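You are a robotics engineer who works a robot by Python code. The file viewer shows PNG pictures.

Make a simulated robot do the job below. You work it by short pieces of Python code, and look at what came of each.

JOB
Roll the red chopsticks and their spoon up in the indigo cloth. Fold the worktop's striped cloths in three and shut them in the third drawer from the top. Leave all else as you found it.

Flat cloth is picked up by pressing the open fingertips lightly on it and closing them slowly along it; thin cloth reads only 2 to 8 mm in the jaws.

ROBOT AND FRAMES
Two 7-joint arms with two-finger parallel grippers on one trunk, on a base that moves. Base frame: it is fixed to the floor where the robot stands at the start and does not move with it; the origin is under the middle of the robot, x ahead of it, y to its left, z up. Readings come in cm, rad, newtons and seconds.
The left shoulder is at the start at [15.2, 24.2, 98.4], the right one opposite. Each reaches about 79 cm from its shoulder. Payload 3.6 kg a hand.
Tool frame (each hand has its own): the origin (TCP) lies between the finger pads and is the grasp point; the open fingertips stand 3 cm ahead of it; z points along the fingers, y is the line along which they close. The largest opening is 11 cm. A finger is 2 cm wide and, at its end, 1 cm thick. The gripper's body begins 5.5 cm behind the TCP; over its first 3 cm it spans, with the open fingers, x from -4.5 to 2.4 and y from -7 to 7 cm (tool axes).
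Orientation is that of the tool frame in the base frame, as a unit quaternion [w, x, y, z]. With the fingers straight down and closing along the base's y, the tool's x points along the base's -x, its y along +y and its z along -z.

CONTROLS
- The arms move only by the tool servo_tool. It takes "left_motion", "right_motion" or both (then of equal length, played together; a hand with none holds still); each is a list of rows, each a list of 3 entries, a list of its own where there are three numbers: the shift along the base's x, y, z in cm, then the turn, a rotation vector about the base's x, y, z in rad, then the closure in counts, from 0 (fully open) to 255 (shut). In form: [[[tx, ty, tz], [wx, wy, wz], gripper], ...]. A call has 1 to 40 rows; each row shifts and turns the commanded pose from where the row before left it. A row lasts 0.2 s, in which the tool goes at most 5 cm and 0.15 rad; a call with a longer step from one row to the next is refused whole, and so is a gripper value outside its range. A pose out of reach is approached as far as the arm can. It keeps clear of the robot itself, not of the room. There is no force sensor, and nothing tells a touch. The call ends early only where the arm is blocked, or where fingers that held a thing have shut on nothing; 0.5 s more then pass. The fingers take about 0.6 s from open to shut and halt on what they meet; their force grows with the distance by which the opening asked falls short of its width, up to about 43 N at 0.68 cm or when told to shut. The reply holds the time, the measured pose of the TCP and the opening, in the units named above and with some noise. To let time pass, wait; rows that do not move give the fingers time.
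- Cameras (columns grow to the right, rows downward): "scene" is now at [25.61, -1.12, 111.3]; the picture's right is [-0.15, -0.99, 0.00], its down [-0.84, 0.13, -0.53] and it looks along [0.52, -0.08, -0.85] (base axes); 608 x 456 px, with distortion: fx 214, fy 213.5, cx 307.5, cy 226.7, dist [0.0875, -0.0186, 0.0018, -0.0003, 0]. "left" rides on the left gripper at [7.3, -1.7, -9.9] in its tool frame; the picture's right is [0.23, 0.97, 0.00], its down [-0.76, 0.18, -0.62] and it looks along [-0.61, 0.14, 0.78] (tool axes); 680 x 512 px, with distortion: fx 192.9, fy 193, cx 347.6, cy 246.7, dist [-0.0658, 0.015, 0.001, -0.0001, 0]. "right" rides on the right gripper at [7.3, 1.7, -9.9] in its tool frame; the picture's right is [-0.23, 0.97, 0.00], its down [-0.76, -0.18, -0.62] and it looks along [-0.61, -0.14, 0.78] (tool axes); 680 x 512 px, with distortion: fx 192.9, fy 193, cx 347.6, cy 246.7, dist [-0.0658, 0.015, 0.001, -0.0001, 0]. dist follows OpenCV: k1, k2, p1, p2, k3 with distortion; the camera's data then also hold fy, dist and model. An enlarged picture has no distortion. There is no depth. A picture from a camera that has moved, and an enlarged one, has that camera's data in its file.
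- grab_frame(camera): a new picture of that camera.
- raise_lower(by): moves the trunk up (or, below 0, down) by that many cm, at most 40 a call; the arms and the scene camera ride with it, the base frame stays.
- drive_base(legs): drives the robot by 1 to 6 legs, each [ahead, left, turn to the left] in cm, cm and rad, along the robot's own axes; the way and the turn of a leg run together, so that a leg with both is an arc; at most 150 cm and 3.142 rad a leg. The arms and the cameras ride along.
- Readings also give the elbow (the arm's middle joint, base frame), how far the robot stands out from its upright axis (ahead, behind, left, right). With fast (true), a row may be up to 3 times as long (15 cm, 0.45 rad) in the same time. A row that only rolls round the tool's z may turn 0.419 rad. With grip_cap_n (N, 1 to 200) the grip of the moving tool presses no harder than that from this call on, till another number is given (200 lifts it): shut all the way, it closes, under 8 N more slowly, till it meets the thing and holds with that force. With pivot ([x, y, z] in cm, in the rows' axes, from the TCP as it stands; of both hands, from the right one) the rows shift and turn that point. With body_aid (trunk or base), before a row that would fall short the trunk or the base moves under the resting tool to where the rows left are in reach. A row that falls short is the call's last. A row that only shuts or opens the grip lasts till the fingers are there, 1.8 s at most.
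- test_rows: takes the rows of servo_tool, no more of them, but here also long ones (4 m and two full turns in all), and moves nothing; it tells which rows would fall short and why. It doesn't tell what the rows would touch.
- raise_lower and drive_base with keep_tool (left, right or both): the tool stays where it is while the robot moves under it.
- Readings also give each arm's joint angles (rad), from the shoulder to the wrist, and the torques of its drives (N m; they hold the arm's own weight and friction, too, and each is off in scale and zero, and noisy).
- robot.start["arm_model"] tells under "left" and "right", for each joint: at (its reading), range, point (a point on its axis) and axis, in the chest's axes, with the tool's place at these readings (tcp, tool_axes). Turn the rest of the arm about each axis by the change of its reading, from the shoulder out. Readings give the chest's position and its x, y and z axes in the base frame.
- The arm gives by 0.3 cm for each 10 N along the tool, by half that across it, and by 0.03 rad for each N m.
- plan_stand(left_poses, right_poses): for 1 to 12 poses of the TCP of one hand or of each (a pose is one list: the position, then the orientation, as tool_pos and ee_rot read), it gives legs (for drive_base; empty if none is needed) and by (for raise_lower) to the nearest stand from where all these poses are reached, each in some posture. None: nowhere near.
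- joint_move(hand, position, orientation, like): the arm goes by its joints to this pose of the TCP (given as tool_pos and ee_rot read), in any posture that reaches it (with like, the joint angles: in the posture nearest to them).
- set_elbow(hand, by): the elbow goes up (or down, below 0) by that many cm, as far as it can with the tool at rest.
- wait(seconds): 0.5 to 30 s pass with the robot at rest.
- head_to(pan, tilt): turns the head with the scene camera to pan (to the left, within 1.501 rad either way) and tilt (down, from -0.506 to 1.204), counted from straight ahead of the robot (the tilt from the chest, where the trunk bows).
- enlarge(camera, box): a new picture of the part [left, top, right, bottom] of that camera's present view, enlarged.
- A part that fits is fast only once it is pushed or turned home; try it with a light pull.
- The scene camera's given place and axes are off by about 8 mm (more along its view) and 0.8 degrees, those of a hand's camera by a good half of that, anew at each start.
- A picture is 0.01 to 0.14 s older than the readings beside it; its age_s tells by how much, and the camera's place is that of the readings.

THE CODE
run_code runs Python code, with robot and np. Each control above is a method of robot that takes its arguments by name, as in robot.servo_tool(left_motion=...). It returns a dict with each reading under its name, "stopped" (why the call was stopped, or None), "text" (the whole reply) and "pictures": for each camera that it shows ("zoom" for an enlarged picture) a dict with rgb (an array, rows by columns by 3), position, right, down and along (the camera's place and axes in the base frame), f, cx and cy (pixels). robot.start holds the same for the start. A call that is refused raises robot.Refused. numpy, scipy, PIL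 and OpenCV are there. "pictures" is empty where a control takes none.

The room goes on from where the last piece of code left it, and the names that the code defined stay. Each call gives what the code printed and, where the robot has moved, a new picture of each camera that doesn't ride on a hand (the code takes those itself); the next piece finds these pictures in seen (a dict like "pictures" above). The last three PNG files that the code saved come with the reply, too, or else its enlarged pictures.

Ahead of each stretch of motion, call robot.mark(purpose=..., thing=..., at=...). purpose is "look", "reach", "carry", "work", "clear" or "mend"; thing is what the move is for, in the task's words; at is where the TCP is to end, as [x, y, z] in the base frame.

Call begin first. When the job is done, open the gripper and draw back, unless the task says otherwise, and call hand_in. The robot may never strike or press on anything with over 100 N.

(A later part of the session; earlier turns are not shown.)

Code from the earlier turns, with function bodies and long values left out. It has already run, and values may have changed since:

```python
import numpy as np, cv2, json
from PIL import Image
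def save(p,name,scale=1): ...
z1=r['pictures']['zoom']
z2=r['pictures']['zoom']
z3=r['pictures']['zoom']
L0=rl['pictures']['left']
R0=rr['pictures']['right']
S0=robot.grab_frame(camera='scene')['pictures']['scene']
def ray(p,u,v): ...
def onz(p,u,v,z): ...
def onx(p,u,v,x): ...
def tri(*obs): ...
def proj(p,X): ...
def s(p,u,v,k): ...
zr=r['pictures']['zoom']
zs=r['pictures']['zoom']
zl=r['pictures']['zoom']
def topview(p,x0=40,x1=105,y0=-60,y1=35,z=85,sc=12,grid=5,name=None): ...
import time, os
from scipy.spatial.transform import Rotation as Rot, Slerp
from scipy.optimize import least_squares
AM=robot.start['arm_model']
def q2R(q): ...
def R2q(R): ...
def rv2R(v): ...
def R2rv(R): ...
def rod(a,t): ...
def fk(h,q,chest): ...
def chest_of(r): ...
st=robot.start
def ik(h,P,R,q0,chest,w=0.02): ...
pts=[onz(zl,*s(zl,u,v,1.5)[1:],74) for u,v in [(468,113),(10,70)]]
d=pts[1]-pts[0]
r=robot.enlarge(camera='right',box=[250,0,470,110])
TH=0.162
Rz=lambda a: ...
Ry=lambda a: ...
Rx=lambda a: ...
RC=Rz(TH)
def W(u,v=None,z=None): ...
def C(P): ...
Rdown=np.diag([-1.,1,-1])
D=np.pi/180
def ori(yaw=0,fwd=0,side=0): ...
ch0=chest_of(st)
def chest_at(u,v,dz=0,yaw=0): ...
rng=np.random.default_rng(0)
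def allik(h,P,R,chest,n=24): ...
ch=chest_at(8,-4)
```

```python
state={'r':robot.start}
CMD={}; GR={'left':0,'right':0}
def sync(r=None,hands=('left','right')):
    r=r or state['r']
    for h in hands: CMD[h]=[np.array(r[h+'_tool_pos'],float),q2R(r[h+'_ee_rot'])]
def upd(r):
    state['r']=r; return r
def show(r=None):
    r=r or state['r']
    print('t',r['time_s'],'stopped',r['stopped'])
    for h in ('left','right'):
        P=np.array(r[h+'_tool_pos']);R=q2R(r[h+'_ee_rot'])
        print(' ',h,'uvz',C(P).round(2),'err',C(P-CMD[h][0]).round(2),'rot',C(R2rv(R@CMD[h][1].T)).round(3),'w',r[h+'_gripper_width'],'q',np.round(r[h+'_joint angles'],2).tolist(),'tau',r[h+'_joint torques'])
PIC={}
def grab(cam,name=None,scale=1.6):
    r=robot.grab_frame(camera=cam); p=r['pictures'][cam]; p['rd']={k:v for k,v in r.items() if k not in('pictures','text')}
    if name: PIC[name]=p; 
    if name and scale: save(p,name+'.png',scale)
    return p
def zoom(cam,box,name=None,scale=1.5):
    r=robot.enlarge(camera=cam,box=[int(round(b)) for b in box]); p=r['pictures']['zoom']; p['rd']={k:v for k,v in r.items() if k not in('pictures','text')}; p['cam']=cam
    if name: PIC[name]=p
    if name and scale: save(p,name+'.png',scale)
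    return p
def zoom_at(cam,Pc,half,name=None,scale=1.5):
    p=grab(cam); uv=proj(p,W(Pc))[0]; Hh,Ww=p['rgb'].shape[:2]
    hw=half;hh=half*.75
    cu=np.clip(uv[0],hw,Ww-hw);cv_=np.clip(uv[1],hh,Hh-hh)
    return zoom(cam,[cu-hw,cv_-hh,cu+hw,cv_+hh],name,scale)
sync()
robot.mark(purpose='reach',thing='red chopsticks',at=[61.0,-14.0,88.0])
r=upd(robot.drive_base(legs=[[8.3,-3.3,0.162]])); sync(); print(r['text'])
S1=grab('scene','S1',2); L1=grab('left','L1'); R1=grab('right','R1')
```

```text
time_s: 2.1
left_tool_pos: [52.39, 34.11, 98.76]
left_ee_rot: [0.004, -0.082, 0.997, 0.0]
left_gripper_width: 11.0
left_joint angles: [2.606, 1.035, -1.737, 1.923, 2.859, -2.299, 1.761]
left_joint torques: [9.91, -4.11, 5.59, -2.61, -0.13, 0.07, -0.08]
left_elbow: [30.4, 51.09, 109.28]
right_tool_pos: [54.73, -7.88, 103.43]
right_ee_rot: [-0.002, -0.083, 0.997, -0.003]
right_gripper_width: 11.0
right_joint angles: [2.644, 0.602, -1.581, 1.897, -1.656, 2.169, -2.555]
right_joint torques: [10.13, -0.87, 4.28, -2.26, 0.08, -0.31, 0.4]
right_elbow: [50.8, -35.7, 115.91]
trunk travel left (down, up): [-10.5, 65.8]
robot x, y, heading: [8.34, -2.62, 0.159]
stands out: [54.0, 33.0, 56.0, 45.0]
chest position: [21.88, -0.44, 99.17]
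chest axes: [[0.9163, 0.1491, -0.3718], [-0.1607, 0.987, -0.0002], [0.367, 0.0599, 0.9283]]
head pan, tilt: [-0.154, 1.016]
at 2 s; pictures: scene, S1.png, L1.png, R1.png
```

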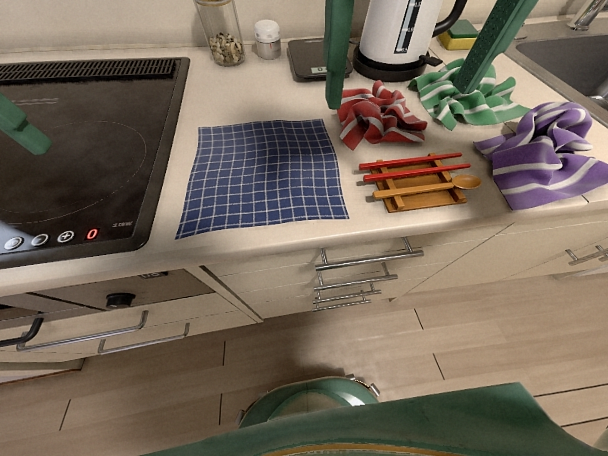

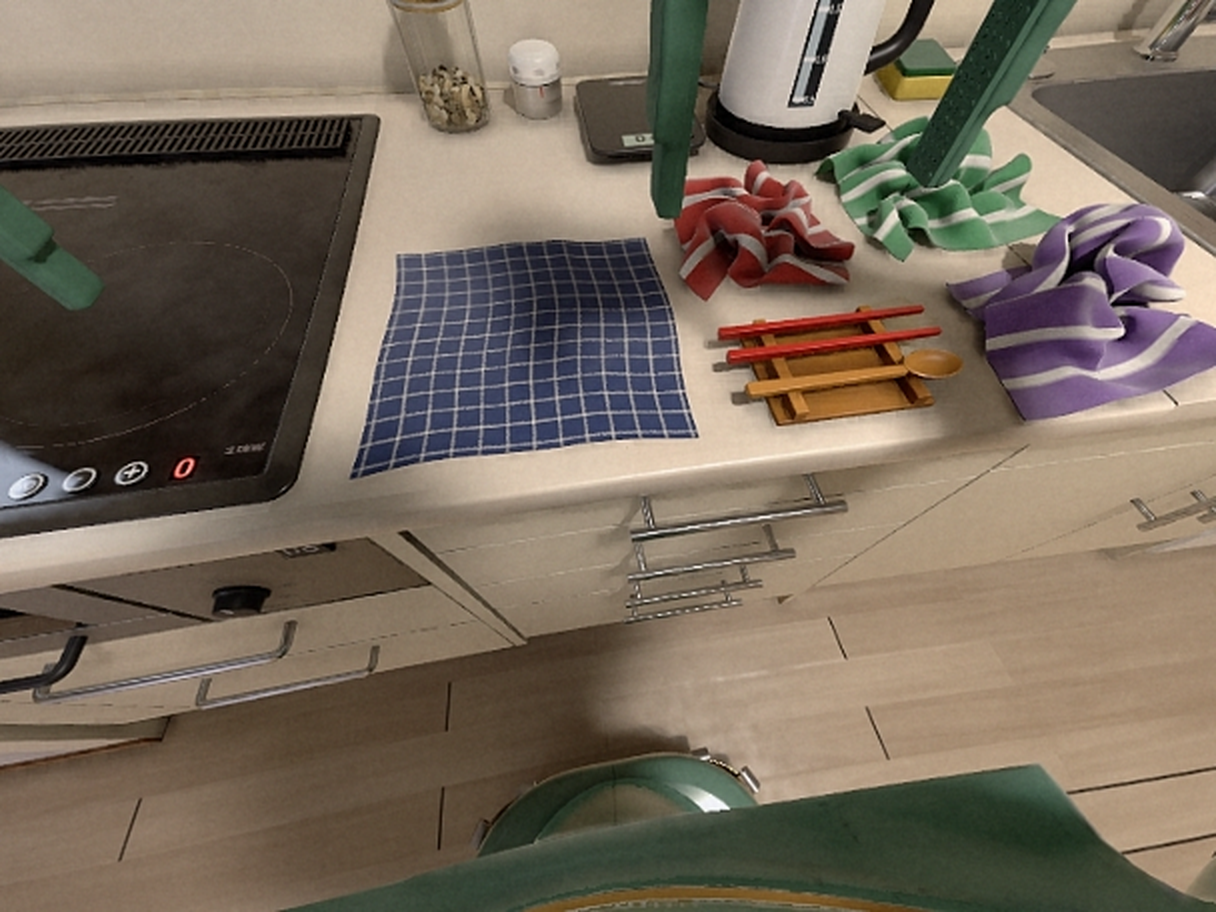

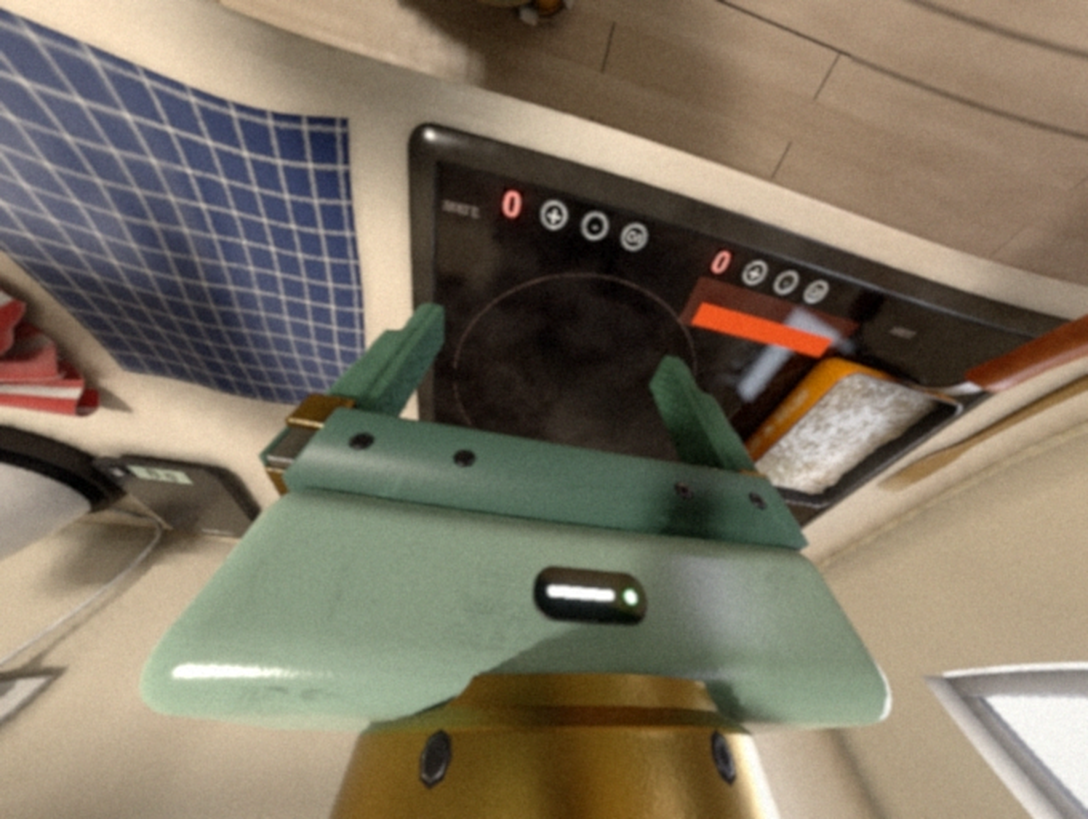

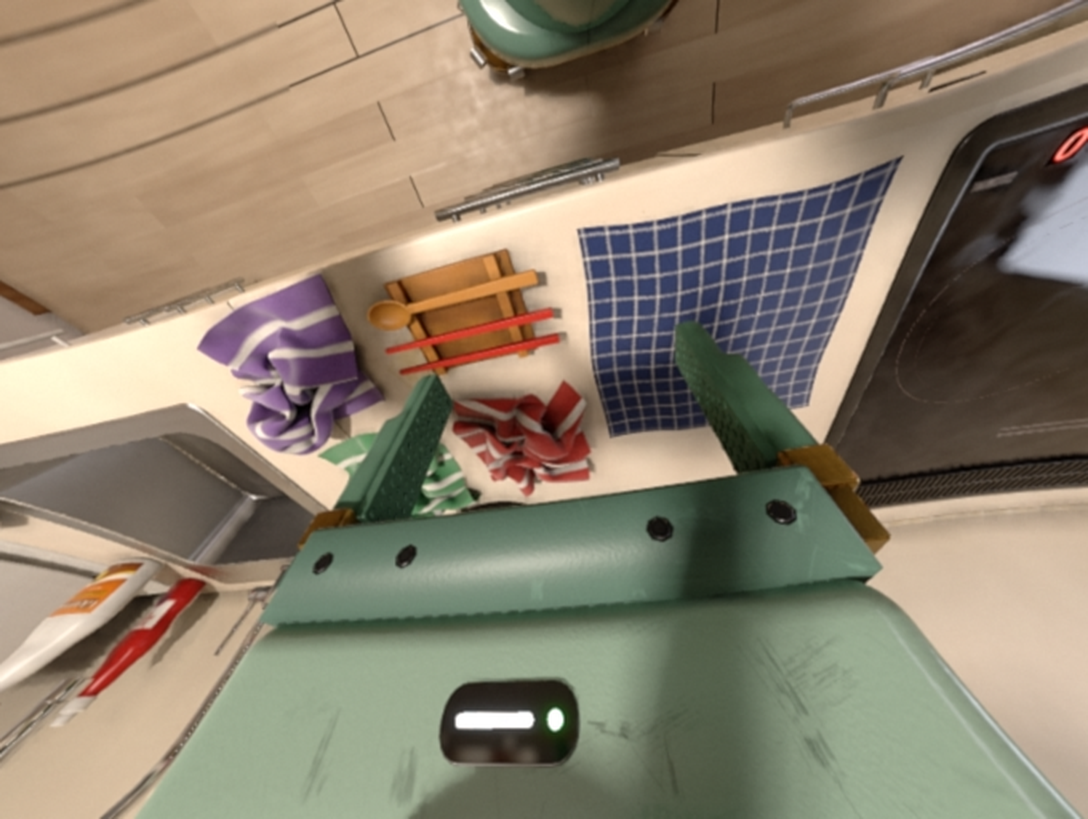

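```python
from scipy.interpolate import PchipInterpolator, CubicHermiteSpline
# pose vector: u,v,z,yaw,fwd,side,width
PV={h:np.r_[C(CMD[h][0]),0,0,0,11.] for h in ('left','right')}
def cnt(w): return int(np.clip(round(255*(1-w/11.)),0,255))
def interp(p0,wps,ns,ease=0.35):
    t=np.r_[0,np.cumsum(ns)]; Y=np.array([p0]+[np.array(w,float) for w in wps])
    if len(t)>2: d=PchipInterpolator(t,Y).derivative()(t)
    else: d=np.zeros_like(Y)
    d[0]=ease*(Y[1]-Y[0])/ns[0]; d[-1]=ease*(Y[-1]-Y[-2])/ns[-1]
    return CubicHermiteSpline(t,Y,d)(np.arange(1,t[-1]+1))
def torows(h,seq):
    P,R=CMD[h]; rows=[]
    for p in seq:
        P2=W(p[:3]);R2=ori(*p[3:6])
        rows.append([(P2-P).round(4).tolist(),R2rv(R2@R.T).round(5).tolist(),cnt(p[6])]);P,R=P2,R2
    return rows
def build(left=None,right=None,ns=None,ease=0.35):
    seqs={}
    for h,w in (('left',left),('right',right)):
        if w is not None: seqs[h]=interp(PV[h],w,ns,ease)
    return seqs
def run(seqs,test=False,quiet=False,**kw):
    rows={h:torows(h,sq) for h,sq in seqs.items()}
    for h,rw in rows.items():
        mt=max(np.linalg.norm(x[0]) for x in rw);mr=max(np.linalg.norm(x[1]) for x in rw)
        if not quiet or test: print(h,'rows',len(rw),'max step %.2f cm %.3f rad'%(mt,mr))
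    args={h+'_motion':rw for h,rw in rows.items()}
    if test:
        r=robot.test_rows(**args); print(r['text']); return r
    r=upd(robot.servo_tool(**args,**kw))
    for h,sq in seqs.items():
        PV[h]=np.array(sq[-1]); CMD[h]=[W(sq[-1][:3]),ori(*sq[-1][3:6])]
    if r['stopped']: print('STOPPED',r['text'])
    if not quiet: show(r)
    return r
def go(left=None,right=None,ns=None,ease=0.35,**kw): return run(build(left,right,ns,ease),**kw)
tgt=[57.8,-26.3,94,-90,0,0,5.0]
go(right=[tgt],ns=[14],test=True)
robot.mark(purpose='reach',thing='red chopsticks',at=W(57.8,-26.3,89.3).tolist())
t0=time.time(); r=go(right=[tgt],ns=[14]); print(time.time()-t0); print(r['text'])
R2_=grab('right','R2'); S2=grab('scene','S2',0)
zoom_at('right',(58,-27,87),130,'zR2'); zoom_at('scene',(58,-27,88),90,'zS2');
```

```text
right rows 14 max step 1.36 cm 0.148 rad
every row is in reach
right rows 14 max step 1.36 cm 0.148 rad
t 5.4 stopped None
  left uvz [57.22 25.2  98.75] err [ 0.02 -0.01 -0.01] rot [0.    0.002 0.   ] w 11.0 q [2.61, 1.03, -1.74, 1.92, 2.86, -2.3, 1.76] tau [10.49, -4.24, 5.76, -2.42, -0.05, 0.09, -0.04]
  right uvz [ 57.8  -26.29  93.98] err [-0.    0.01 -0.02] rot [ 0.003 -0.     0.002] w 4.88 q [2.42, 0.89, -1.66, 2.0, -1.9, 2.1, -1.18] tau [11.17, -2.65, 4.98, -1.41, 0.0, -0.37, 0.33]
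2.9394094944000244
time_s: 5.4
left_tool_pos: [52.41, 34.1, 98.75]
left_ee_rot: [0.003, -0.082, 0.997, 0.0]
left_gripper_width: 11.0
left_joint angles: [2.606, 1.035, -1.737, 1.923, 2.859, -2.299, 1.761]
left_joint torques: [10.49, -4.24, 5.76, -2.42, -0.05, 0.09, -0.04]
left_elbow: [30.4, 51.09, 109.28]
right_tool_pos: [61.28, -16.62, 93.98]
right_ee_rot: [-0.001, 0.647, 0.763, 0.001]
right_gripper_width: 4.88
right_joint angles: [2.424, 0.894, -1.66, 1.998, -1.902, 2.101, -1.175]
right_joint torques: [11.17, -2.65, 4.98, -1.41, 0.0, -0.37, 0.33]
right_elbow: [50.43, -43.09, 108.18]
right joints allow a turn about the tool's z of: [4.538, -1.745]
trunk travel left (down, up): [-10.5, 65.8]
robot x, y, heading: [8.34, -2.62, 0.159]
stands out: [55.0, 33.0, 56.0, 53.0]
chest position: [21.9, -0.45, 99.16]
chest axes: [[0.9162, 0.1491, -0.3721], [-0.1606, 0.987, -0.0001], [0.3672, 0.0598, 0.9282]]
head pan, tilt: [-0.154, 1.016]
at 5 s; pictures: scene, R2.png, zR2.png, zS2.png
```

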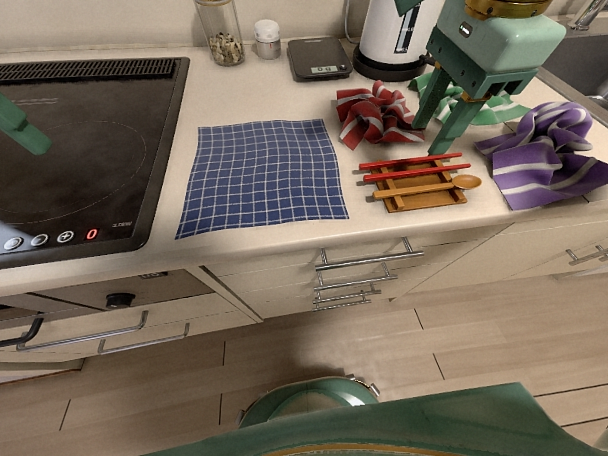

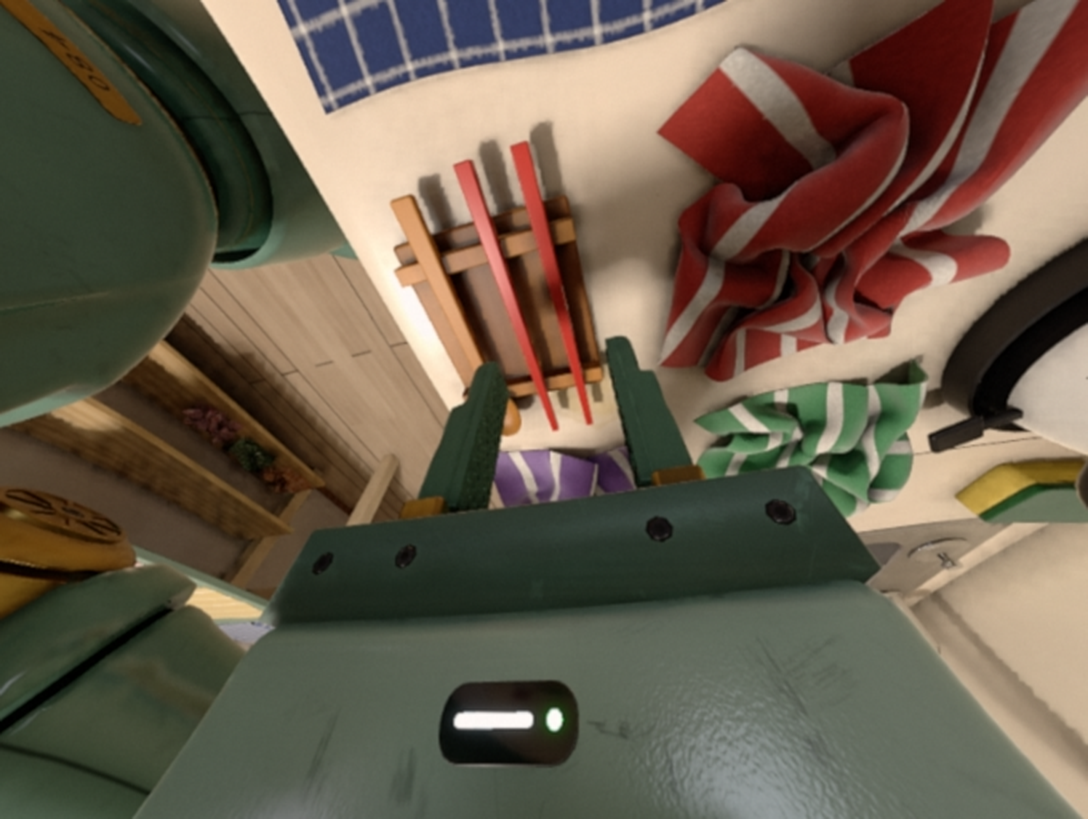

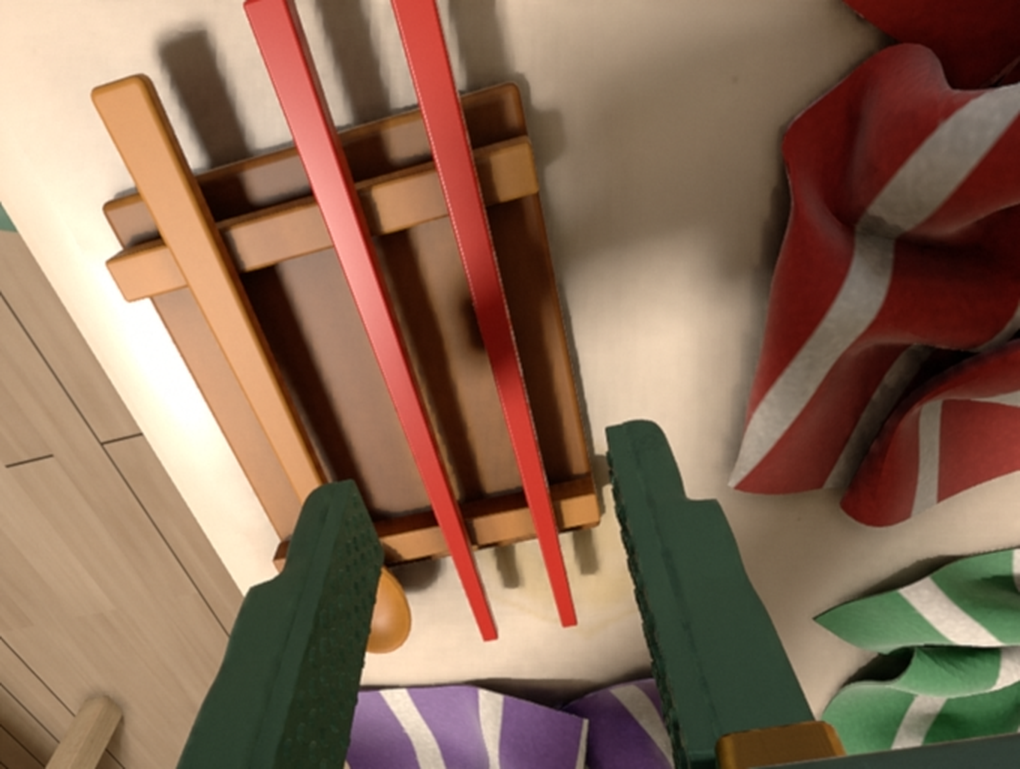

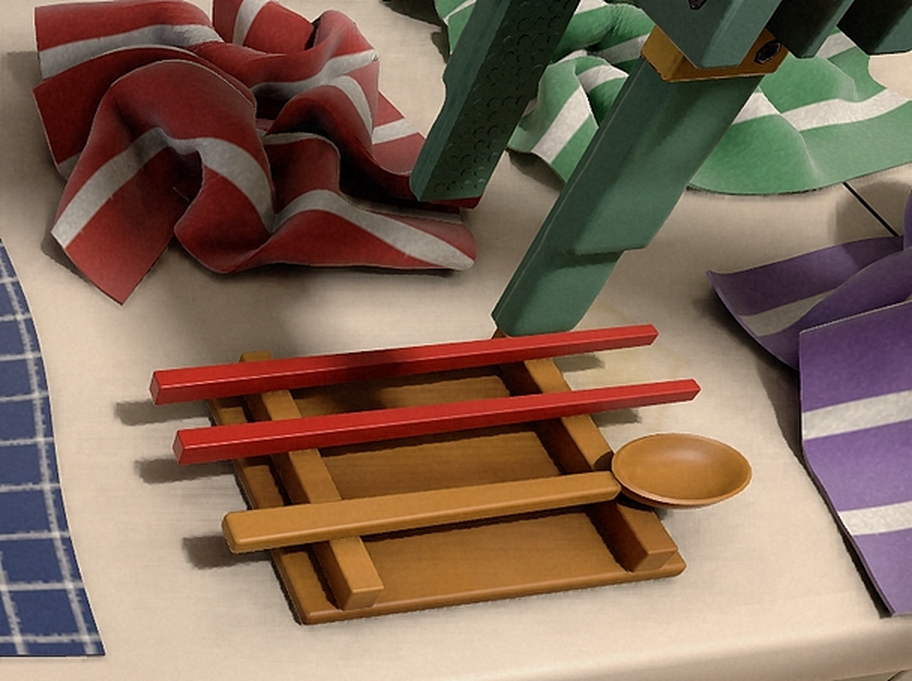

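```python
zR2=PIC['zR2'];zS2=PIC['zS2']
CAL={'scene':np.zeros(6),'left':np.zeros(6),'right':np.zeros(6)}
def fix(p,cam=None,cal=None):
    cam=cam or p.get('cam'); c=(cal or CAL)[cam]
    B=np.array([p['right'],p['down'],p['along']],float).T
    q=dict(p); q['position']=np.array(p['position'])+B@c[:3]; B2=B@rv2R(c[3:])
    q['right'],q['down'],q['along']=B2.T
    return q
for p_,c_ in [(S0,'scene'),(S1,'scene'),(S2,'scene'),(zs,'scene'),(z1,'scene'),(z2,'scene'),(z3,'scene'),(L0,'left'),(L1,'left'),(zl,'left'),(R0,'right'),(R1,'right'),(R2_,'right'),(zr,'right')]: p_['cam']=c_
k=1.5
OBS={
 'NL':[s(S0,306,418,2),s(R0,923,228,1.6),s(zl,808,268,k),s(S1,351,477,2),s(L1,348,118,1.6),s(R1,902,156,1.6)],
 'NR':[s(S0,622,351,2),s(zr,639,382,k),s(zl,132,202,k),s(zS2,105,655,k),s(R1,578,229,1.6),s(R2_,326,114,1.6)],
 'FR':[s(S0,557,194,2),s(zr,727,746,k),s(zl,498,648,k),s(S1,645,238,2),s(R1,610,436,1.6),s(L1,122,370,1.6)],
 'FL':[s(S0,317,226,2),s(R0,859,426,1.6),s(S1,397,254,2),s(R1,809,405,1.6)],
 'Ak':[s(zs,76,254,k),s(zr,616,590,k),s(zS2,157,379,k),s(R2_,519.5,144,1.6)],
 'Bk':[s(zs,113,321,k),s(zr,601,548,k),s(zS2,181,440,k),s(R2_,462.5,163,1.6)],
 'An':[s(zs,701,137,k),s(zr,293,683,k),s(zS2,656,329.5,k),s(zR2,570,626,k)],
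 'Bn':[s(zs,754,195,k),s(zr,266,650,k),s(zS2,697,384.5,k),s(zR2,491,639,k)],
 'Se':[s(zs,184,414,k),s(zr,568,492,k),s(zS2,229,525,k),s(zR2,118,82,k)],
 'St':[s(zs,823,280,k),s(zr,233,598,k),s(zS2,751,470,k),s(zR2,385,652,k)],
 'redc':[s(zs,34,189,k),s(zr,622,651,k),s(zl,316,517,k),s(zS2,122,304,k),s(R2_,657,132,1.6)],
 'h1L':[(z3,170,190),s(zr,694,185,k),s(zl,468,113,k),s(S1,632,537,2)],
 'h3L':[(z3,188,313),s(zr,598,101,k),s(zl,722,122,k),s(S1,626,604,2)],
 'h3R':[(z3,353,263),s(zr,357,211,k),s(S1,762,583,2)],
}
PLANE=['NL','NR','FR','FL']
def bundle(OBS,extra=None):
    names=list(OBS); X0=np.array([tri(*[(fix(p),u,v) for p,u,v in OBS[n]])[0] for n in names])
    sig={'scene':[.45,.45,.7,.009,.009,.009],'left':[.3,.3,.4,.006,.006,.006],'right':[.3,.3,.4,.006,.006,.006]}
    def f(x):
        cal={c:x[6*i:6*i+6] for i,c in enumerate(CAL)}; X=x[19:].reshape(-1,3); res=[]
        for n,P in zip(names,X):
            for p,u,v in OBS[n]:
                q=fix(p,cal=cal); dist=np.linalg.norm(P-q['position'])
                res+=list((proj(q,P)[0]-[u,v])/p['f']/np.hypot(.003,.08/dist))
            if n in PLANE: res.append((P[2]-x[18])/.05)
        for c in CAL: res+=list(cal[c]/sig[c])
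        if extra: res+=list(extra(cal,dict(zip(names,X)),x[18]))
        return np.array(res)
    so=least_squares(f,np.r_[np.concatenate(list(CAL.values())),85,X0.ravel()],loss='soft_l1')
    print('rms',np.sqrt(np.mean(so.fun**2)).round(2),'plane',so.x[18].round(2))
    for i,c in enumerate(CAL): CAL[c]=so.x[6*i:6*i+6]; print(c,CAL[c].round(3))
    X=dict(zip(names,so.x[19:].reshape(-1,3)))
    for n in names: print(n,C(X[n]).round(2))
    return X
X=bundle(OBS)
def tool_pts(rd,h,pts): return np.array(rd[h+'_tool_pos'])+np.array(pts,float)@q2R(rd[h+'_ee_rot']).T
def overlay(p,pts,name,scale=1.5,col=(255,255,0)):
    im=np.array(Image.fromarray(p['rgb']).resize((int(p['rgb'].shape[1]*scale),int(p['rgb'].shape[0]*scale)),Image.LANCZOS))
    for u,v in proj(fix(p),pts): cv2.circle(im,(int(round((u+.5)*scale-.5)),int(round((v+.5)*scale-.5))),3,col,-1)
    Image.fromarray(im).save(name)
def tips(rd,h):
    w=rd[h+'_gripper_width']/2
    return tool_pts(rd,h,[[x,sg*(w+t),3] for x in(-1,1) for sg in(-1,1) for t in(0,1)])
overlay(zR2,tips(zR2['rd'],'right'),'a.png'); overlay(zS2,tips(zS2['rd'],'right'),'b.png')
```

```text
rms 0.44 plane 84.98
scene [ 0.235  0.137 -0.617 -0.006 -0.001 -0.002]
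left [-0.23   0.026 -0.368  0.009  0.007 -0.003]
right [ 0.111 -0.75   0.007 -0.005 -0.003  0.01 ]
NL [50.29 10.59 84.97]
NR [ 49.92 -14.17  84.97]
FR [ 74.82 -14.75  85.  ]
FL [75.36 10.03 84.99]
Ak [ 58.36 -17.65  87.17]
Bk [ 55.76 -17.67  87.13]
An [ 58.42 -34.61  86.91]
Bn [ 55.82 -34.61  86.9 ]
Se [ 52.45 -18.17  87.  ]
St [ 52.26 -34.33  86.91]
redc [ 64.59 -18.57  84.94]
h1L [46.71 -8.78 74.75]
h3L [46.63 -8.9  48.85]
h3R [ 46.65 -28.68  48.52]
Traceback (most recent call last):
  File "code10", line 57, in <module>
    overlay(zR2,tips(zR2['rd'],'right'),'a.png'); overlay(zS2,tips(zS2['rd'],'right'),'b.png')
                ~~~~^^^^^^^^^^^^^^^^^^^
  File "code10", line 55, in tips
    w=rd[h+'_gripper_width']/2
      ~~^^^^^^^^^^^^^^^^^^^^
KeyError: 'right_gripper_width'
at 5 s; pictures: none, as the robot has not moved
```

```python
print(zR2['rd'].keys())
def grab(cam,name=None,scale=1.6):
    r=robot.grab_frame(camera=cam); p=r['pictures'][cam]; p['rd']={k:v for k,v in state['r'].items() if k not in('pictures','text')}; p['cam']=cam
    if name: PIC[name]=p
    if name and scale: save(p,name+'.png',scale)
    return p
def zoom(cam,box,name=None,scale=1.5):
    r=robot.enlarge(camera=cam,box=[int(round(b)) for b in box]); p=r['pictures']['zoom']; p['rd']={k:v for k,v in state['r'].items() if k not in('pictures','text')}; p['cam']=cam
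    if name: PIC[name]=p
    if name and scale: save(p,name+'.png',scale)
    return p
rd=state['r']; zR2['rd']=zS2['rd']={k:v for k,v in rd.items() if k not in('pictures','text')}
overlay(zR2,tips(rd,'right'),'a.png'); overlay(zS2,tips(rd,'right'),'b.png')
```

```text
dict_keys(['stopped', '2.47 times; it has an f, cx and cy of its own'])
at 5 s; pictures: a.png, b.png
```

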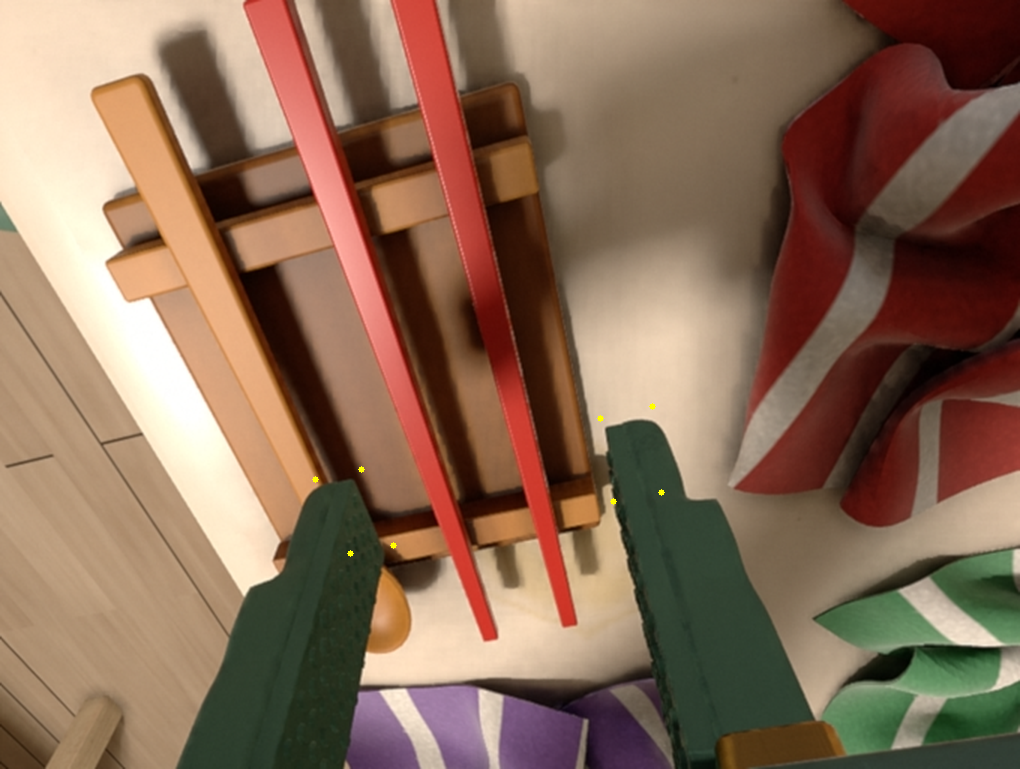

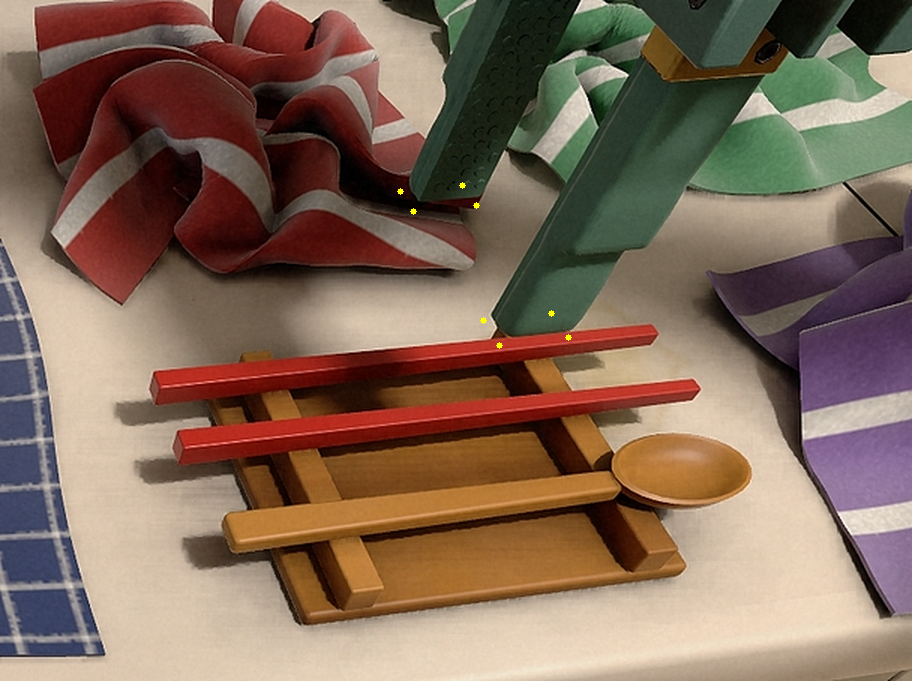

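```python
robot.mark(purpose='reach',thing='red chopsticks',at=W(57.1,-25.6,89.25).tolist())
r=go(right=[[57.1,-25.6,91.2,-90,0,0,4.7],[57.1,-25.6,89.25,-90,0,0,4.7]],ns=[3,3])
r=go(right=[[57.1,-25.6,89.25,-90,0,0,1.6],[57.1,-25.6,89.25,-90,0,0,0]],ns=[5,2],ease=1,grip_cap_n=15)
zoom_at('right',(57.1,-26,86.5),150,'a'); zoom_at('scene',(57,-26,87),80,'b');
```

```text
right rows 6 max step 1.19 cm 0.000 rad
t 7.5 stopped None
  left uvz [57.23 25.2  98.74] err [ 0.03 -0.01 -0.02] rot [0.    0.002 0.   ] w 11.0 q [2.61, 1.03, -1.74, 1.92, 2.86, -2.3, 1.76] tau [10.13, -3.9, 5.95, -2.75, -0.04, 0.04, -0.05]
  right uvz [ 57.13 -25.59  89.26] err [0.03 0.01 0.01] rot [ 0.003 -0.     0.002] w 4.58 q [2.31, 0.91, -1.66, 2.09, -1.94, 1.99, -1.06] tau [11.81, -1.99, 5.48, -0.53, 0.11, -0.26, 0.39]
right rows 7 max step 0.00 cm 0.000 rad
t 19.9 stopped None
  left uvz [57.23 25.2  98.74] err [ 0.03 -0.01 -0.02] rot [0.    0.002 0.   ] w 11.0 q [2.61, 1.03, -1.74, 1.92, 2.86, -2.3, 1.76] tau [10.16, -3.93, 5.5, -3.07, -0.07, 0.03, 0.0]
  right uvz [ 57.07 -25.67  89.29] err [-0.03 -0.07  0.04] rot [0.002 0.001 0.002] w 1.26 q [2.31, 0.92, -1.66, 2.09, -1.94, 2.0, -1.06] tau [11.25, -2.21, 5.39, -0.75, 0.07, -0.27, 0.37]
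at 21 s; pictures: scene, a.png, b.png
```

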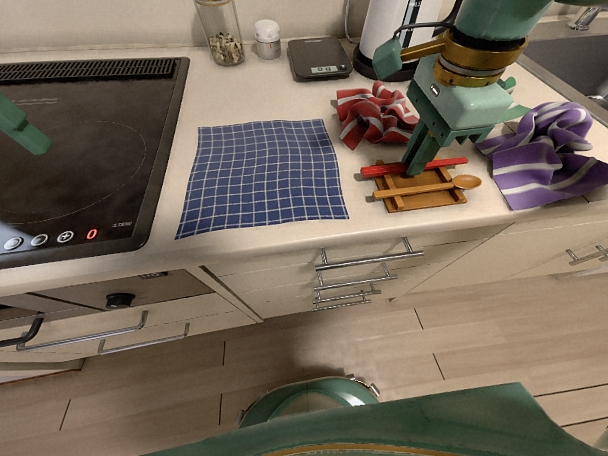

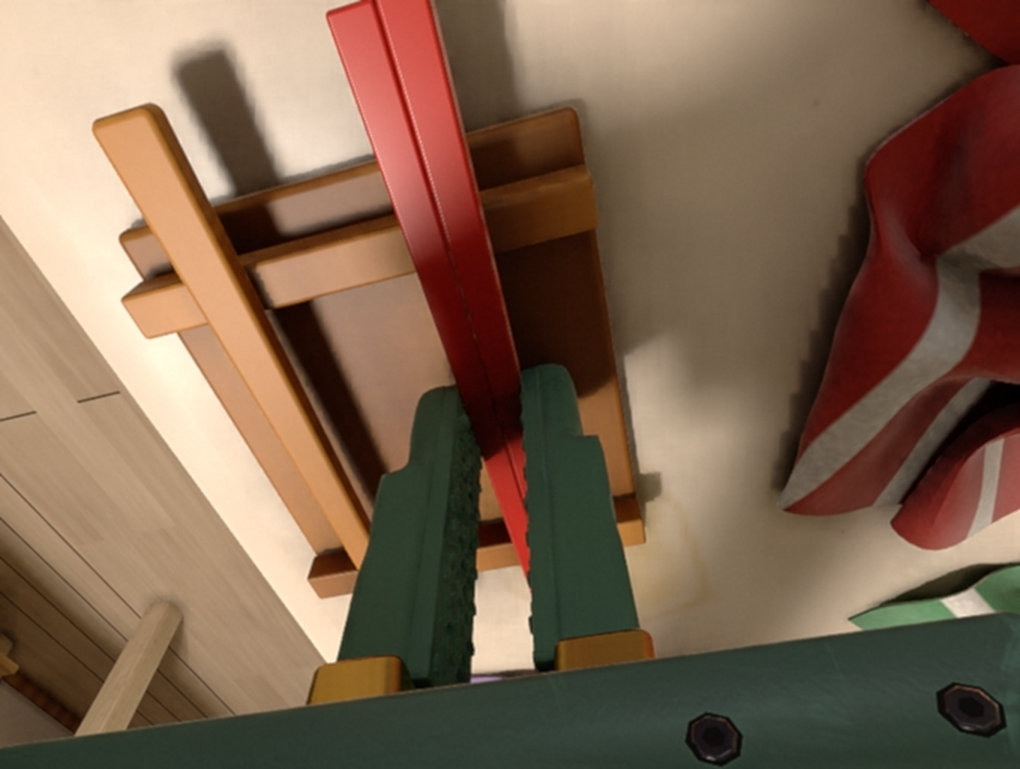

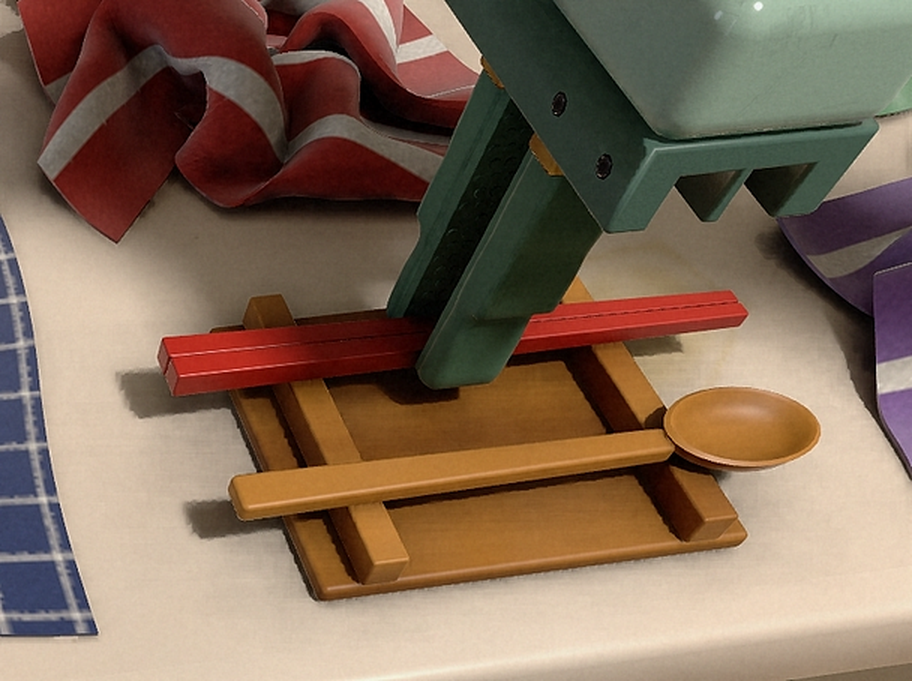

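```python
def top(p,u0=45,u1=100,v0=-40,v1=20,z=85.05,sc=16,grid=5,name=None,marks=None):
    q=fix(p); Wd=int((v1-v0)*sc);H=int((u1-u0)*sc)
    U,V=np.meshgrid(u1-(np.arange(H)+.5)/sc,v1-(np.arange(Wd)+.5)/sc,indexing='ij')
    P=np.stack([U.ravel(),V.ravel(),np.full(U.size,z)],1)@RC.T
    uv=proj(q,P).astype(np.float32); dep=(P-q['position'])@q['along']; uv[dep<=0.5]=-10
    im=np.ascontiguousarray(cv2.remap(p['rgb'],uv[:,0].reshape(H,Wd),uv[:,1].reshape(H,Wd),cv2.INTER_CUBIC))
    if grid:
        ov=im.copy()
        for x in np.arange(np.ceil(u0/grid)*grid,u1,grid): cv2.line(ov,(0,int((u1-x)*sc)),(Wd,int((u1-x)*sc)),(0,255,255),1)
        for y in np.arange(np.ceil(v0/grid)*grid,v1,grid): cv2.line(ov,(int((v1-y)*sc),0),(int((v1-y)*sc),H),(0,255,255),1)
        im=cv2.addWeighted(im,.7,ov,.3,0)
        for x in np.arange(np.ceil(u0/grid)*grid,u1,grid): cv2.putText(im,'%g'%x,(2,int((u1-x)*sc)-2),0,.5,(255,255,0),1)
        for y in np.arange(np.ceil(v0/grid)*grid,v1,grid): cv2.putText(im,'%g'%y,(int((v1-y)*sc)+2,14),0,.5,(255,255,0),1)
    for m in (marks or []): cv2.circle(im,(int((v1-m[1])*sc),int((u1-m[0])*sc)),4,(255,0,255),-1)
    if name: Image.fromarray(im).save(name+'.png')
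    return im
top(S2,45,105,-55,20,sc=14,name='top')
w0=[-90,0,0,0]
wp=[[57.3,-25.0,93,*w0],[63,-13,95,*w0],[67.6,-2.2,92,*w0],[67.7,-1.5,88.6,*w0]]
go(right=wp,ns=[3,4,4,4],test=True)
robot.mark(purpose='carry',thing='red chopsticks',at=W(67.7,-1.5,88.2).tolist())
r=go(right=wp,ns=[3,4,4,4])
zoom_at('right',(67.7,-1.5,85.5),150,'a'); zoom_at('scene',(67.7,-2,86),70,'b');
```

```text
right rows 15 max step 4.28 cm 0.000 rad
every row is in reach
right rows 15 max step 4.28 cm 0.000 rad
t 26.8 stopped None
  left uvz [57.25 25.21 98.73] err [ 0.04 -0.01 -0.03] rot [-0.002  0.002 -0.   ] w 11.0 q [2.61, 1.03, -1.74, 1.92, 2.86, -2.3, 1.76] tau [10.21, -4.06, 5.64, -2.64, -0.04, 0.05, -0.05]
  right uvz [67.65 -1.56 88.59] err [-0.05 -0.06 -0.01] rot [0.002 0.001 0.002] w 1.26 q [2.22, 0.05, -1.66, 1.23, -1.92, 1.94, -1.04] tau [16.18, 1.24, 5.44, -0.47, 0.05, -0.33, 0.41]
at 28 s; pictures: scene, top.png, a.png, b.png
```

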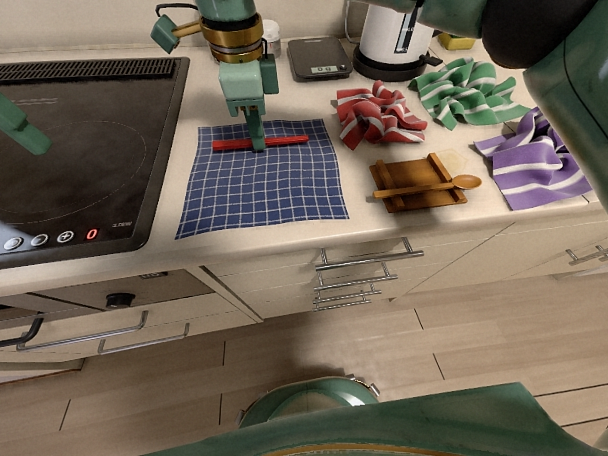

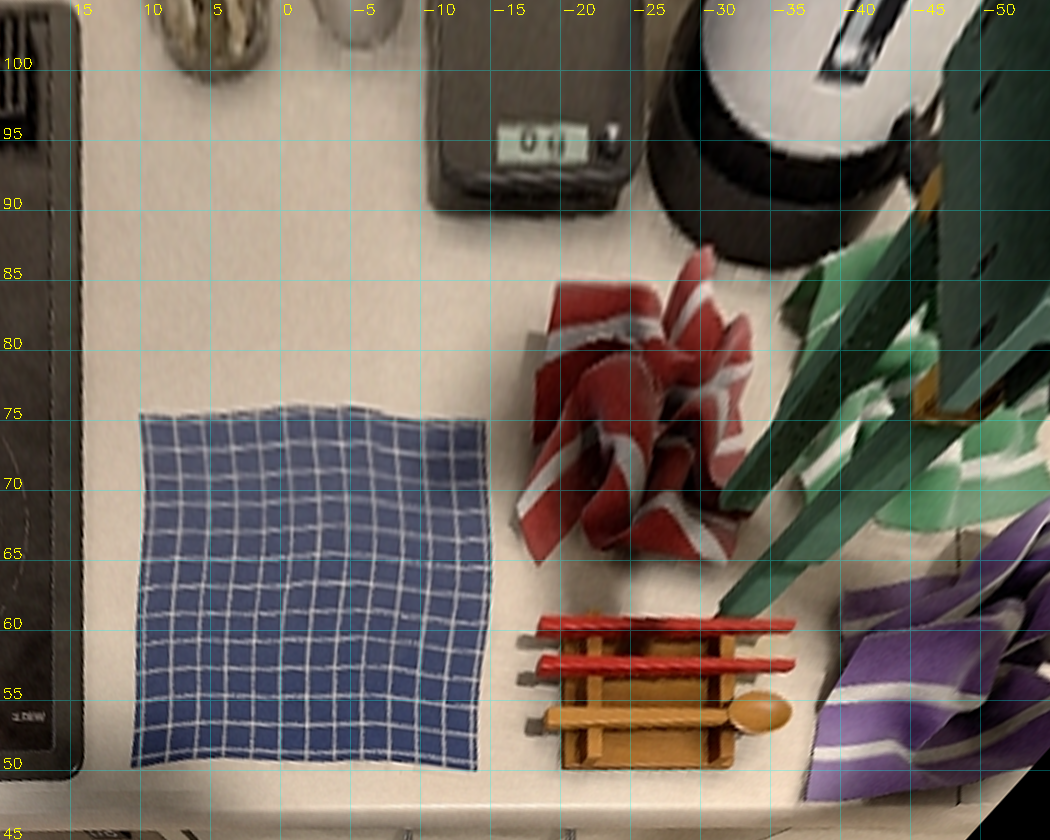

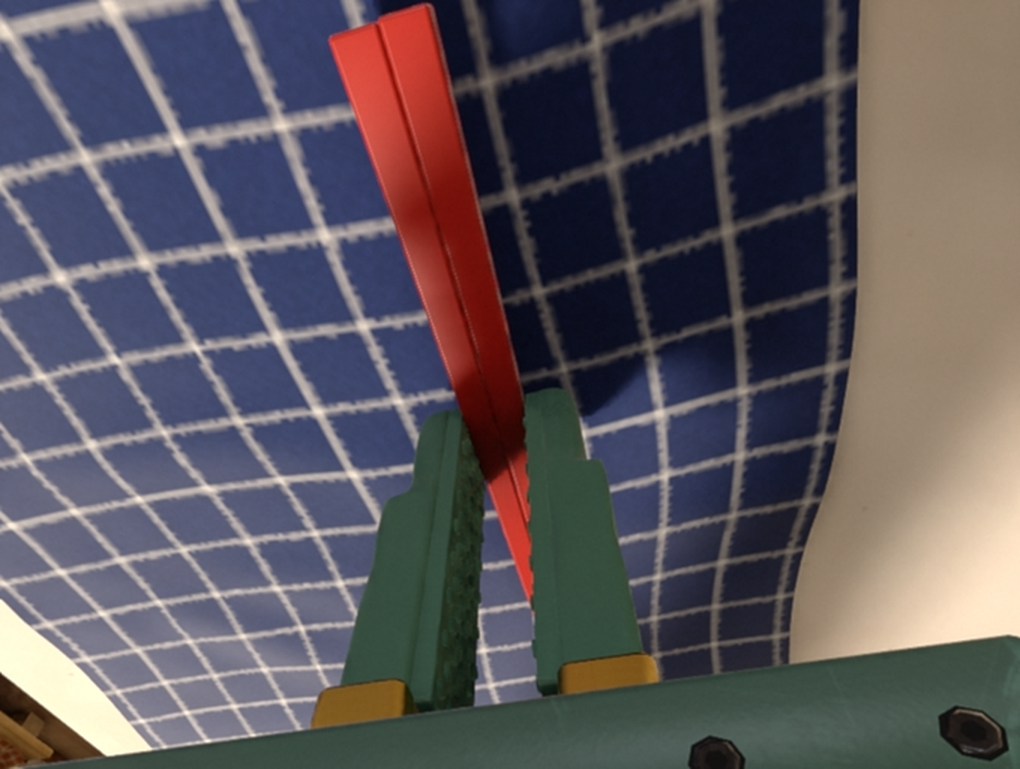

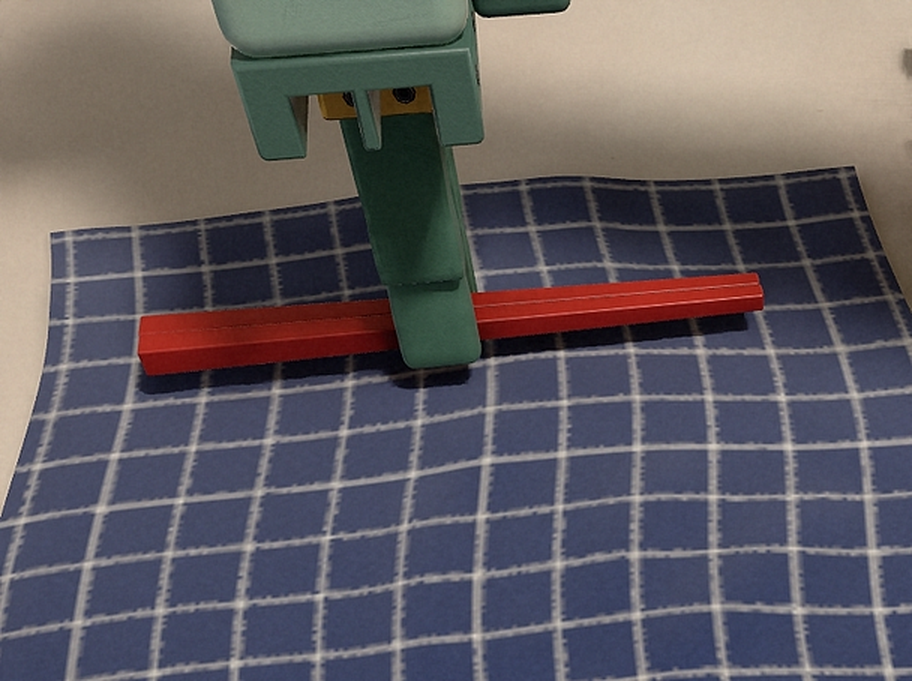

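```python
r=go(right=[[67.7,-1.5,88.15,-90,0,0,0]],ns=[2])
robot.mark(purpose='clear',thing='red chopsticks',at=W(67.7,-1.5,92).tolist())
r=go(right=[[67.7,-1.5,88.2,-90,0,0,2.4]],ns=[2],grip_cap_n=200,quiet=True)
robot.mark(purpose='reach',thing='spoon',at=W(52.4,-25.8,89.25).tolist())
w0=[-90,0,0,3.0]
r=go(right=[[67.4,-2.0,91.5,-90,0,0,2.6],[60,-13.5,94,*w0],[52.6,-25.3,92.5,*w0],[52.4,-25.8,89.25,*w0]],ns=[3,4,4,4])
zoom_at('right',(52.4,-26,86.5),150,'a'); zoom_at('scene',(62,-12,86),140,'b');
```

```text
right rows 2 max step 0.23 cm 0.000 rad
t 30.8 stopped None
  left uvz [57.25 25.21 98.73] err [ 0.04 -0.01 -0.03] rot [-0.002  0.002 -0.   ] w 11.0 q [2.61, 1.03, -1.74, 1.92, 2.86, -2.3, 1.76] tau [10.24, -3.78, 5.52, -2.39, -0.05, 0.05, -0.01]
  right uvz [67.68 -1.53 88.15] err [-0.02 -0.03  0.  ] rot [0.002 0.001 0.002] w 1.26 q [2.21, 0.05, -1.66, 1.23, -1.93, 1.93, -1.03] tau [16.13, 0.93, 5.28, -0.75, 0.05, -0.34, 0.37]
right rows 15 max step 4.51 cm 0.000 rad
t 35.2 stopped None
  left uvz [57.23 25.19 98.75] err [ 0.03 -0.02 -0.01] rot [0.    0.002 0.   ] w 11.0 q [2.61, 1.03, -1.74, 1.92, 2.86, -2.3, 1.76] tau [10.03, -4.73, 5.66, -2.31, -0.06, 0.06, -0.03]
  right uvz [ 52.4  -25.86  89.27] err [-0.   -0.06  0.02] rot [ 0.003 -0.     0.004] w 2.96 q [2.33, 0.99, -1.63, 2.27, -1.9, 2.0, -0.95] tau [9.49, -2.84, 5.02, -0.75, 0.04, -0.36, 0.41]
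at 35 s; pictures: scene, a.png, b.png
```

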